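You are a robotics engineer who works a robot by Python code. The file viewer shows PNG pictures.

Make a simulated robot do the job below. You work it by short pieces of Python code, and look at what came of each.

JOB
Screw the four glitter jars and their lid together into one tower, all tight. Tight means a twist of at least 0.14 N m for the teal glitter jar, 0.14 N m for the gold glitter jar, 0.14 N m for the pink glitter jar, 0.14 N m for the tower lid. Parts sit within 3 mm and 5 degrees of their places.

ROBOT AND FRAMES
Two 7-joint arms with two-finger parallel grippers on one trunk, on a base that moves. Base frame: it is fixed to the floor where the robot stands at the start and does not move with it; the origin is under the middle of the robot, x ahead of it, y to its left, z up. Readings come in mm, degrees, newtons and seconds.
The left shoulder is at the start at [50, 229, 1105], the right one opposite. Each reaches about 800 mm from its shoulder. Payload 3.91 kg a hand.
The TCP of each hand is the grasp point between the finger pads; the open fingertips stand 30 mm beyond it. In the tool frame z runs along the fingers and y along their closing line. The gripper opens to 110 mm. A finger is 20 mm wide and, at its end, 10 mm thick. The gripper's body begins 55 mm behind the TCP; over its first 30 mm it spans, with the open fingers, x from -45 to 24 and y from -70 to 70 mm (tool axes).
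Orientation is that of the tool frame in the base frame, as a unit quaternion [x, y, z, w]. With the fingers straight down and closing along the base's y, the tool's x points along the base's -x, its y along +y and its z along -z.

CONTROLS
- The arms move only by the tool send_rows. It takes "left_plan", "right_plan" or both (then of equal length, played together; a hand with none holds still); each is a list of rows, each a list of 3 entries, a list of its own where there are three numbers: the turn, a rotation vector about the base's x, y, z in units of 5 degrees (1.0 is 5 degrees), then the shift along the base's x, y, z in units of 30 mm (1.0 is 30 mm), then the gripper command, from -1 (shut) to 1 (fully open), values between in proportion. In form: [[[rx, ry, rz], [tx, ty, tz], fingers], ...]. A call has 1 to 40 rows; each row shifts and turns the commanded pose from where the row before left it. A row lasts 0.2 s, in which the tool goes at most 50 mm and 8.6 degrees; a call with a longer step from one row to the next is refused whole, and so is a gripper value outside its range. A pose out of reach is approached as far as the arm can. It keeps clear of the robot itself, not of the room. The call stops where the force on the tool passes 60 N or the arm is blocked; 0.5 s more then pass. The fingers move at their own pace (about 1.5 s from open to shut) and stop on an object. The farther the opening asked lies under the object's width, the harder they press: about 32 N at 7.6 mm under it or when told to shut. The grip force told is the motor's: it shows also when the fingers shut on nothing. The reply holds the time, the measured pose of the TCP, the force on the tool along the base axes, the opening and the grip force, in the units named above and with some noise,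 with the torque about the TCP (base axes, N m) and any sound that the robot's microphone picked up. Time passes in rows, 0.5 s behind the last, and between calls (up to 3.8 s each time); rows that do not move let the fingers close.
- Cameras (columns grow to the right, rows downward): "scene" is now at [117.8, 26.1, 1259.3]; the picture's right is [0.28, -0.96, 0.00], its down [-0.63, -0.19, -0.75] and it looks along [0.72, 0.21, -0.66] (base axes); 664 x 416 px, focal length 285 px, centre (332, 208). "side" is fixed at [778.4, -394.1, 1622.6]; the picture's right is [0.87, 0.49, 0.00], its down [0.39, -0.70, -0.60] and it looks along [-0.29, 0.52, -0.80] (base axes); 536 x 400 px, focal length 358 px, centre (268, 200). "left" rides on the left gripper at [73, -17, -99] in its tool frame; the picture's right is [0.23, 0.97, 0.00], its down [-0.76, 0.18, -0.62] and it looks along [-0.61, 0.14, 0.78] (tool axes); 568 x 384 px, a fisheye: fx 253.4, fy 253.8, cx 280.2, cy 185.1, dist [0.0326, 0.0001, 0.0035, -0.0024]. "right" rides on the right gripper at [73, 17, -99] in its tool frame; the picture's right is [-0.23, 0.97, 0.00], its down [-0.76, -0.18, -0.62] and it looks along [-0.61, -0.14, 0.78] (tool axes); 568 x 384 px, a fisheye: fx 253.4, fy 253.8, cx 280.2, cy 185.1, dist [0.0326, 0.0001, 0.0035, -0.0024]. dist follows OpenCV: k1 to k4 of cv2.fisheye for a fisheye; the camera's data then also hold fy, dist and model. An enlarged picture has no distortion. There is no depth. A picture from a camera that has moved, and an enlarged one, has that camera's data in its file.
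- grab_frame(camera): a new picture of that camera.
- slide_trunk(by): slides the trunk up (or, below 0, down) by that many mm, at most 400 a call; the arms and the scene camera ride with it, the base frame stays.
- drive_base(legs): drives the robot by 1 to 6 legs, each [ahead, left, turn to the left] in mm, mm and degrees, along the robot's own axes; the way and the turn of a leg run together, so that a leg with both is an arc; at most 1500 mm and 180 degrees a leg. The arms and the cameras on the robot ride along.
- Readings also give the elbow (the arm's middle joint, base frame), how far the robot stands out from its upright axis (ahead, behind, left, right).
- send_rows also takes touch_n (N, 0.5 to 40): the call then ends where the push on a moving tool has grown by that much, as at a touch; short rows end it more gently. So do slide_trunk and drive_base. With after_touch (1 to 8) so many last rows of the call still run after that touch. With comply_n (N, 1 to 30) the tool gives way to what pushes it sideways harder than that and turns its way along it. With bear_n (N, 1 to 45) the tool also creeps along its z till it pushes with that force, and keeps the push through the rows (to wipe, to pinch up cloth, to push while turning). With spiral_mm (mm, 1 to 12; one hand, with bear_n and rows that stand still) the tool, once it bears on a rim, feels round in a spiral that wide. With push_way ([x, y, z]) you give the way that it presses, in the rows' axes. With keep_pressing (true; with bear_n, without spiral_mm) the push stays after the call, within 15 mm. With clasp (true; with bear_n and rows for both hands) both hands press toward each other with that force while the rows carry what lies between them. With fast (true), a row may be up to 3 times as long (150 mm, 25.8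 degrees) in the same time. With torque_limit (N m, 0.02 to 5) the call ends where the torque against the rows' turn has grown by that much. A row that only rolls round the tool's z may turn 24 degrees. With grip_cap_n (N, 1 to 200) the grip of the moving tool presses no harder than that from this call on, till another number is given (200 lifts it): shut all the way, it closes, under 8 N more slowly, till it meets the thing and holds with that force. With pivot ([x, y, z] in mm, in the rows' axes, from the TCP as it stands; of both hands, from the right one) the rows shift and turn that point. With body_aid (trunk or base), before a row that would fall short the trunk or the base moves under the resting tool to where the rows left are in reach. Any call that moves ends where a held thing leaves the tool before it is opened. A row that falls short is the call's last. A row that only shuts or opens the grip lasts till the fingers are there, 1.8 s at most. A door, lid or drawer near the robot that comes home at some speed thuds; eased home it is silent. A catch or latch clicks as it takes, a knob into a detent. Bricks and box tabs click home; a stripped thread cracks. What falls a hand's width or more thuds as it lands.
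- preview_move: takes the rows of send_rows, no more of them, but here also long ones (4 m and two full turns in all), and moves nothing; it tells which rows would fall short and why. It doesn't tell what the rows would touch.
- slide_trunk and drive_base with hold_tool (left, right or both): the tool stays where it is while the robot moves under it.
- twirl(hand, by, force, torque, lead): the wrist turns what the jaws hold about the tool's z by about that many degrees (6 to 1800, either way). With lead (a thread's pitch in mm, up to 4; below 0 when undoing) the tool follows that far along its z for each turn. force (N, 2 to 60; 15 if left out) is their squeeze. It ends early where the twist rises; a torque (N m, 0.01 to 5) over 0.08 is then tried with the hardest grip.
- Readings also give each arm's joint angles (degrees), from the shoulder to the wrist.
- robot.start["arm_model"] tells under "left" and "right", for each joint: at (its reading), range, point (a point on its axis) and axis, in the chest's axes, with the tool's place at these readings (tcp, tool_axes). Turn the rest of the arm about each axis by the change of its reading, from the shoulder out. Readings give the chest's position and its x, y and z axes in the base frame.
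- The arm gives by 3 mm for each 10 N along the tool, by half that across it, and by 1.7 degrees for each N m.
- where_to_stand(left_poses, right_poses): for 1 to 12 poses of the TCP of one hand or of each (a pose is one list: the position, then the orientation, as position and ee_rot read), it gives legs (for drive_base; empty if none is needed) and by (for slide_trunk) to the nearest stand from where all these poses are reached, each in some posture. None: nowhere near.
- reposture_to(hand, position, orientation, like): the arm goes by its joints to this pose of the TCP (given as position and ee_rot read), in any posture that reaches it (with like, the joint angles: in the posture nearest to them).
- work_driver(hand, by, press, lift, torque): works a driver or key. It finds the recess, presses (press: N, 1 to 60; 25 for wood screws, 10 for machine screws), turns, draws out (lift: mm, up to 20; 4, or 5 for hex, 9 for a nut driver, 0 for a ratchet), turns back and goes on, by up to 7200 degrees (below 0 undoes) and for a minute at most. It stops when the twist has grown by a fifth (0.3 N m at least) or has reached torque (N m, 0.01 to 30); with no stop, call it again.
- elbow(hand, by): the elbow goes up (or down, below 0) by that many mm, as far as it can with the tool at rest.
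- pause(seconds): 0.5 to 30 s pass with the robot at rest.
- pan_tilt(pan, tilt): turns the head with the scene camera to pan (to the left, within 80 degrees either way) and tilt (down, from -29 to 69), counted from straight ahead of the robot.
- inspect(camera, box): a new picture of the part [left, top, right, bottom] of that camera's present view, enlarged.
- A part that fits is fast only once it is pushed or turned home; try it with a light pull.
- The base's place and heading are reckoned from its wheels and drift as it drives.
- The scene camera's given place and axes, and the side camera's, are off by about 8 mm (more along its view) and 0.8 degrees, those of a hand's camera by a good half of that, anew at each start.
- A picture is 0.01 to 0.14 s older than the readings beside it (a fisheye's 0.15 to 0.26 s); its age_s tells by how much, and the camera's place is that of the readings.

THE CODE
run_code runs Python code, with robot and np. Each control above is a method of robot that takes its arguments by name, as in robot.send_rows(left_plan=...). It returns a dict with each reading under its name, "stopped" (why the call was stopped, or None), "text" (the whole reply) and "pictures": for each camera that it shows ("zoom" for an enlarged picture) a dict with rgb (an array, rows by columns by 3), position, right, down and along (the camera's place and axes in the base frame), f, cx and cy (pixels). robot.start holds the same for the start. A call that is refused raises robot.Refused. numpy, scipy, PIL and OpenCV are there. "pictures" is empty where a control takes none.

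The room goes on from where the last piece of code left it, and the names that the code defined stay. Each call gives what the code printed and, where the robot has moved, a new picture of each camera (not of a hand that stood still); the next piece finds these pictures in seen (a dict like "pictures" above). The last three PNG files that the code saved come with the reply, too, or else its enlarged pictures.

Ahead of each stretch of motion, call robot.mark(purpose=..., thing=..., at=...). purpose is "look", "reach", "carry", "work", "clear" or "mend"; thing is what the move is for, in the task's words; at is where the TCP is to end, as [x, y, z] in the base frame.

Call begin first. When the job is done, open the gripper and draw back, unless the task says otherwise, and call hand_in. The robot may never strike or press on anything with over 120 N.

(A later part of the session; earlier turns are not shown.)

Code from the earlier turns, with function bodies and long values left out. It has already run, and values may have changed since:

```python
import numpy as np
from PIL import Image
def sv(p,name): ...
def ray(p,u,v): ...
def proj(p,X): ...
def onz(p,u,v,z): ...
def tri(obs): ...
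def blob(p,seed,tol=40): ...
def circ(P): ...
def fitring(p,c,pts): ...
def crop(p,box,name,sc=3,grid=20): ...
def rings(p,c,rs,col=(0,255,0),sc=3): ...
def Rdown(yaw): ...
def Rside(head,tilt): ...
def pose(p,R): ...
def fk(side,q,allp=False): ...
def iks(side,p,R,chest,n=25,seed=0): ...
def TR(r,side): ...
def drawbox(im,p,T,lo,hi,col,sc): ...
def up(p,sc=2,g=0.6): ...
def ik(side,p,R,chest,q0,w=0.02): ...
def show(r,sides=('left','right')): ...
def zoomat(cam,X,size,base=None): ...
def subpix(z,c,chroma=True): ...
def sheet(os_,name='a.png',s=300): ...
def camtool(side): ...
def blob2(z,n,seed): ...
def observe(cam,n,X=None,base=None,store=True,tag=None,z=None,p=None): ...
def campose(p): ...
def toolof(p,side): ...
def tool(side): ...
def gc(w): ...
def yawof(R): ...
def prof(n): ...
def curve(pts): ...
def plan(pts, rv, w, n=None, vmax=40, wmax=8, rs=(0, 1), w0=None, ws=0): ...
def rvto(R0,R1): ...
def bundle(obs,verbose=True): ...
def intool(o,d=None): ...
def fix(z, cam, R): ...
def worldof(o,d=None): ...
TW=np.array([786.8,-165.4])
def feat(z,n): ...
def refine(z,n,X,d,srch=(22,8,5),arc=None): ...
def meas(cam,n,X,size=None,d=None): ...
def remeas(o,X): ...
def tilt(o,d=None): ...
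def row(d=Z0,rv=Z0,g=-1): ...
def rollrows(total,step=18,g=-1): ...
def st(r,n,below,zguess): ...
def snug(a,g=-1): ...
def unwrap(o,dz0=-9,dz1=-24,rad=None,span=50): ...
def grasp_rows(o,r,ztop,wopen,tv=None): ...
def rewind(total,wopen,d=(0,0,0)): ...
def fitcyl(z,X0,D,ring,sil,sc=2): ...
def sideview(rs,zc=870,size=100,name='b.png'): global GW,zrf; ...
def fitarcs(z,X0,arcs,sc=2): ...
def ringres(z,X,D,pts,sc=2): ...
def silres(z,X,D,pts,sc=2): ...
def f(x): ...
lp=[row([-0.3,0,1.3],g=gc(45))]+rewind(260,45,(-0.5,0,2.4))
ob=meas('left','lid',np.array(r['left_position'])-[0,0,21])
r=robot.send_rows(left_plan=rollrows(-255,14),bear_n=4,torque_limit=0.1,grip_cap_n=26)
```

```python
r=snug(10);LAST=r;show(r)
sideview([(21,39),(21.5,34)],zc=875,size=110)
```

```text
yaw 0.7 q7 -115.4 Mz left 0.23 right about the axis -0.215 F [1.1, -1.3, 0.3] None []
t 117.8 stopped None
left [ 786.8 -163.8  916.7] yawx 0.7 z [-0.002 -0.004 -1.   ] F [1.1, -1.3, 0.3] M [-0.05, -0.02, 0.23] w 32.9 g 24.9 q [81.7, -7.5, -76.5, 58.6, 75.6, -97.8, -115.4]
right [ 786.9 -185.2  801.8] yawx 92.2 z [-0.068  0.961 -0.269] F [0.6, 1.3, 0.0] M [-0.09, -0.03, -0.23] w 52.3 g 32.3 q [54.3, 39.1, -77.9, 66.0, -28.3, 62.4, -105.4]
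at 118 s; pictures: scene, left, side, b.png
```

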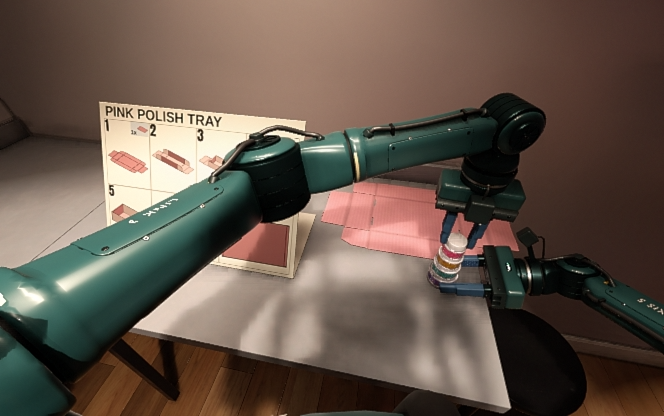

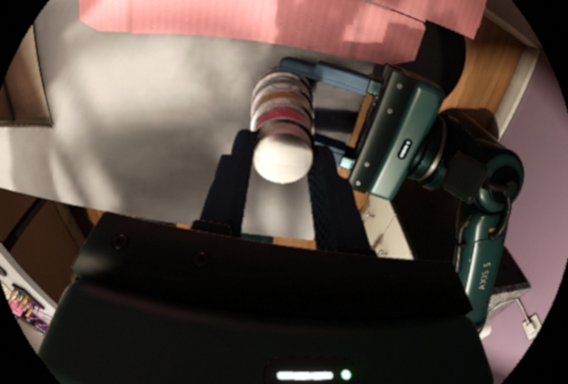

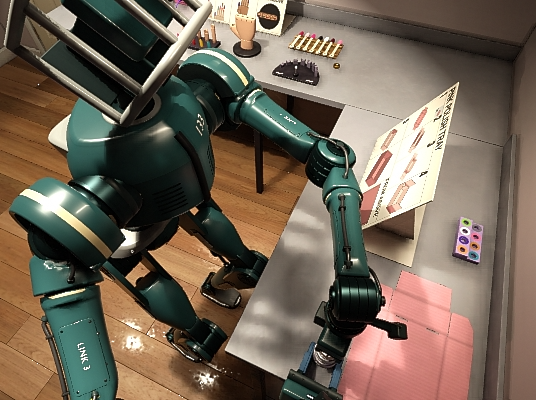

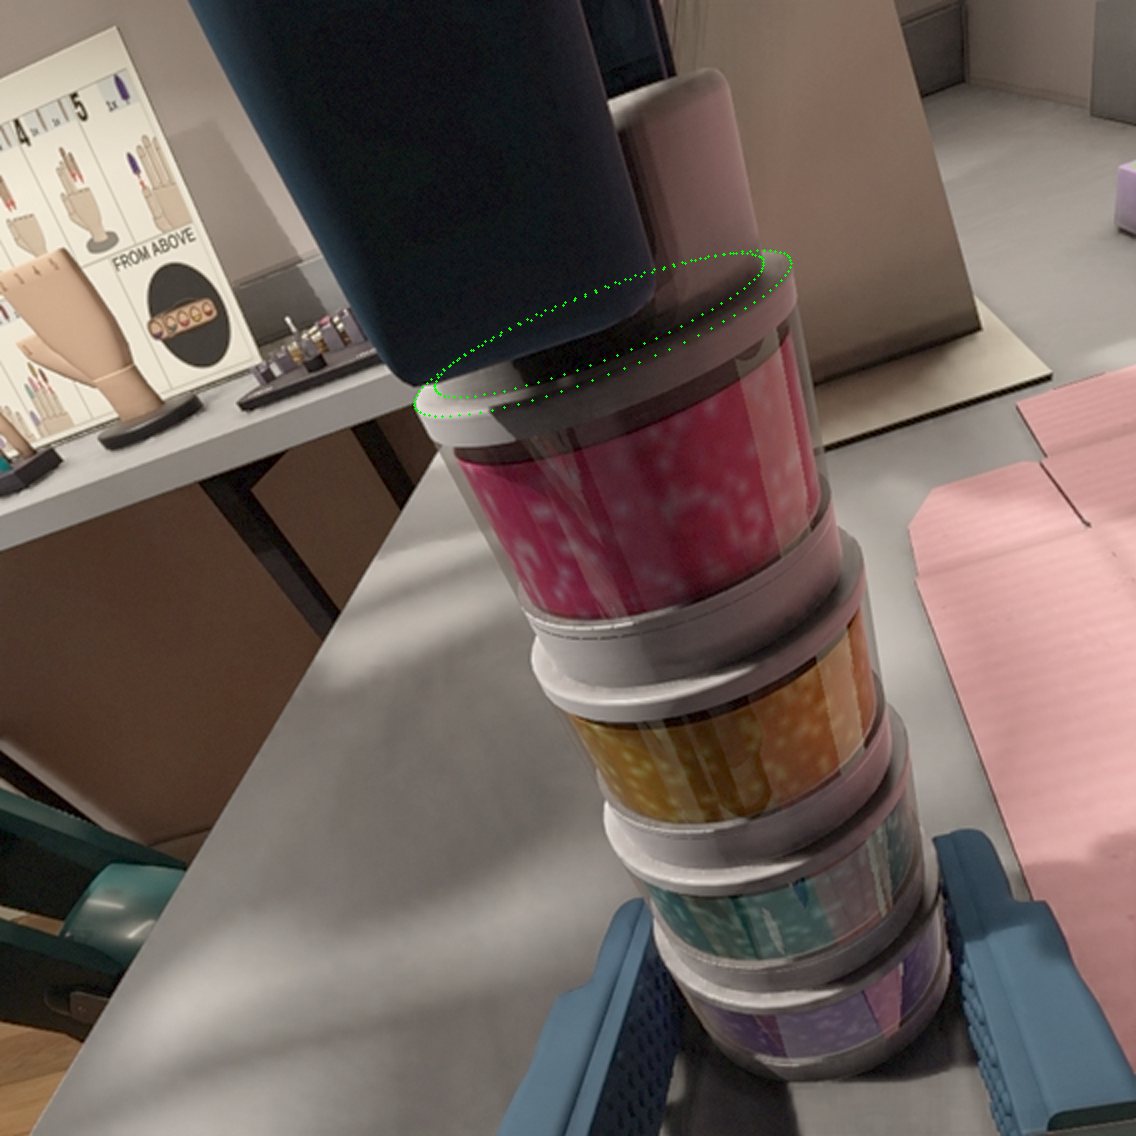

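```python
pl=np.array(r['left_position']);pr,Rr=TR(r,'right')
endl=np.array([700,-70,1020.]);endr=pr-95*Rr[:,2]+[0,0,35]
robot.mark(purpose='clear',thing='tower lid',at=endl.round().tolist())
lp=[row(g=gc(56))]+plan([pl,pl+[0,0,35],pl+[-25,25,80],endl],[0,0,0],110,w0=56,ws=0.2,vmax=32)
r=robot.send_rows(left_plan=lp,grip_cap_n=200);show(r)
robot.mark(purpose='clear',thing='purple glitter jar',at=endr.round().tolist())
rp=[row(g=gc(72))]+plan([pr,pr-45*Rr[:,2]+[0,0,3],endr],[0,0,0],110,w0=72,ws=0.5,vmax=20)+[row(g=1)]
r=robot.send_rows(right_plan=rp);show(r);LAST=r
print([l for l in r['text'].split('\n') if not any(l.startswith(k) for k in ('time','left_','right_','trunk','robot x','stands','chest','head'))])
p_,z1=zoomat('right',np.r_[TW,842],150);p_,z2=zoomat('scene',np.r_[TW,842],140);p_,z3=zoomat('side',np.r_[TW,842],140)
```

```text
t 120.7 stopped None
left [ 700.4  -68.8 1022.1] yawx 0.2 z [-0.002 -0.002 -1.   ] F [0.3, -0.2, -0.5] M [-0.01, -0.02, 0.02] w 109.8 g 0.0 q [98.0, 15.3, -81.0, 95.3, 99.1, -100.3, -98.7]
right [ 786.8 -185.8  801.7] yawx 92.6 z [-0.075  0.961 -0.267] F [0.3, -1.0, 0.3] M [0.02, -0.05, 0.0] w 52.3 g 31.4 q [54.4, 39.0, -77.8, 65.6, -28.4, 63.1, -105.4]
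t 123.0 stopped None
left [ 700.2  -68.7 1022.2] yawx 0.1 z [-0.004 -0.002 -1.   ] F [-0.5, 0.3, -0.3] M [-0.03, 0.0, 0.0] w 109.8 g 0.0 q [98.0, 15.3, -81.0, 95.3, 99.2, -100.4, -98.7]
right [ 792.5 -280.2  863.4] yawx 92.5 z [-0.071  0.961 -0.267] F [0.8, -0.3, 1.2] M [-0.02, 0.02, -0.01] w 109.8 g 0.1 q [58.5, 49.4, -74.3, 66.4, -27.3, 74.4, -102.1]
["right joints allow a turn about the tool's z of: [300.0, -80.0]"]
at 123 s; pictures: scene, right, left, side, 291_zoom.png, 293_zoom.png, 295_zoom.png
```

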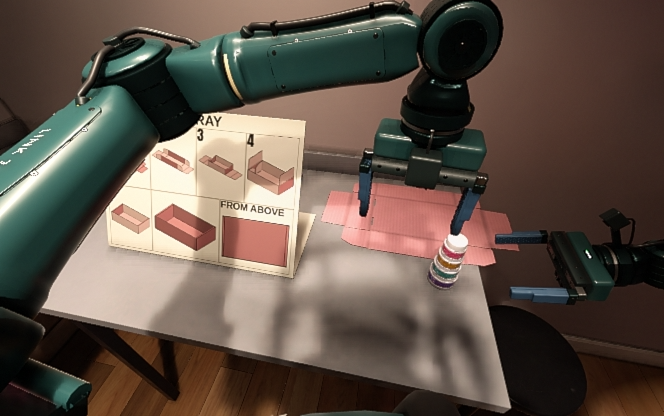

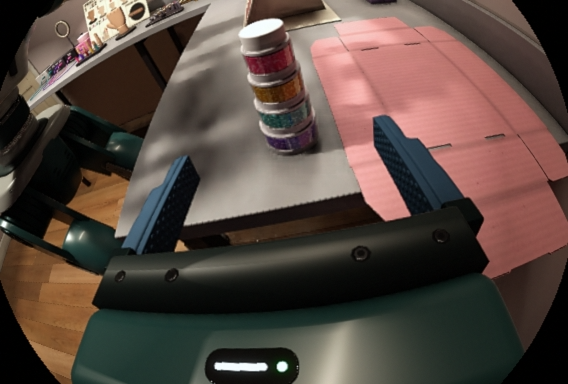

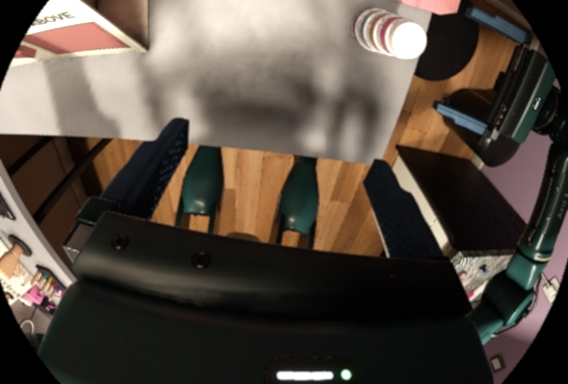

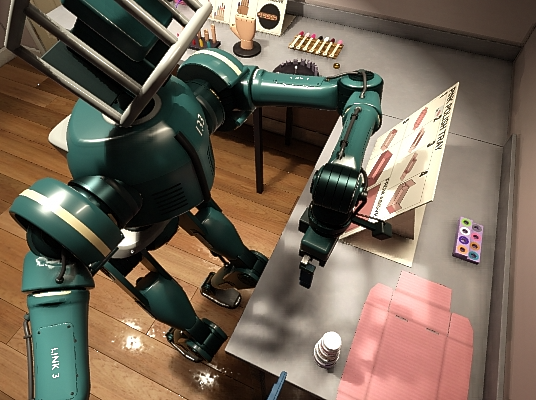

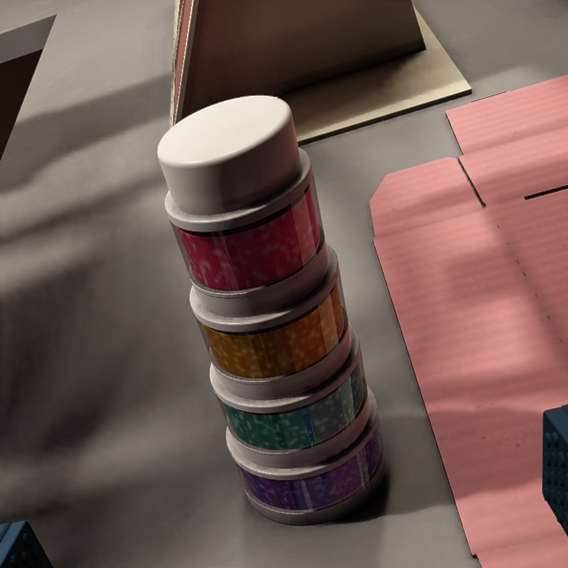

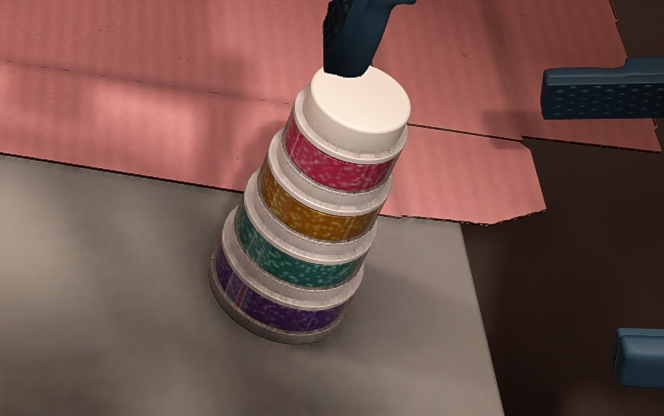

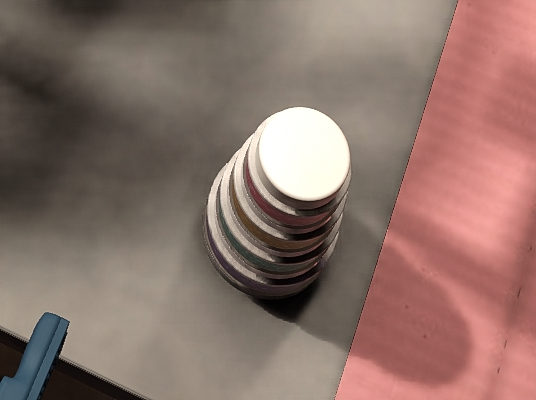

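Request:
hand_in()

```text
Handed in.
```

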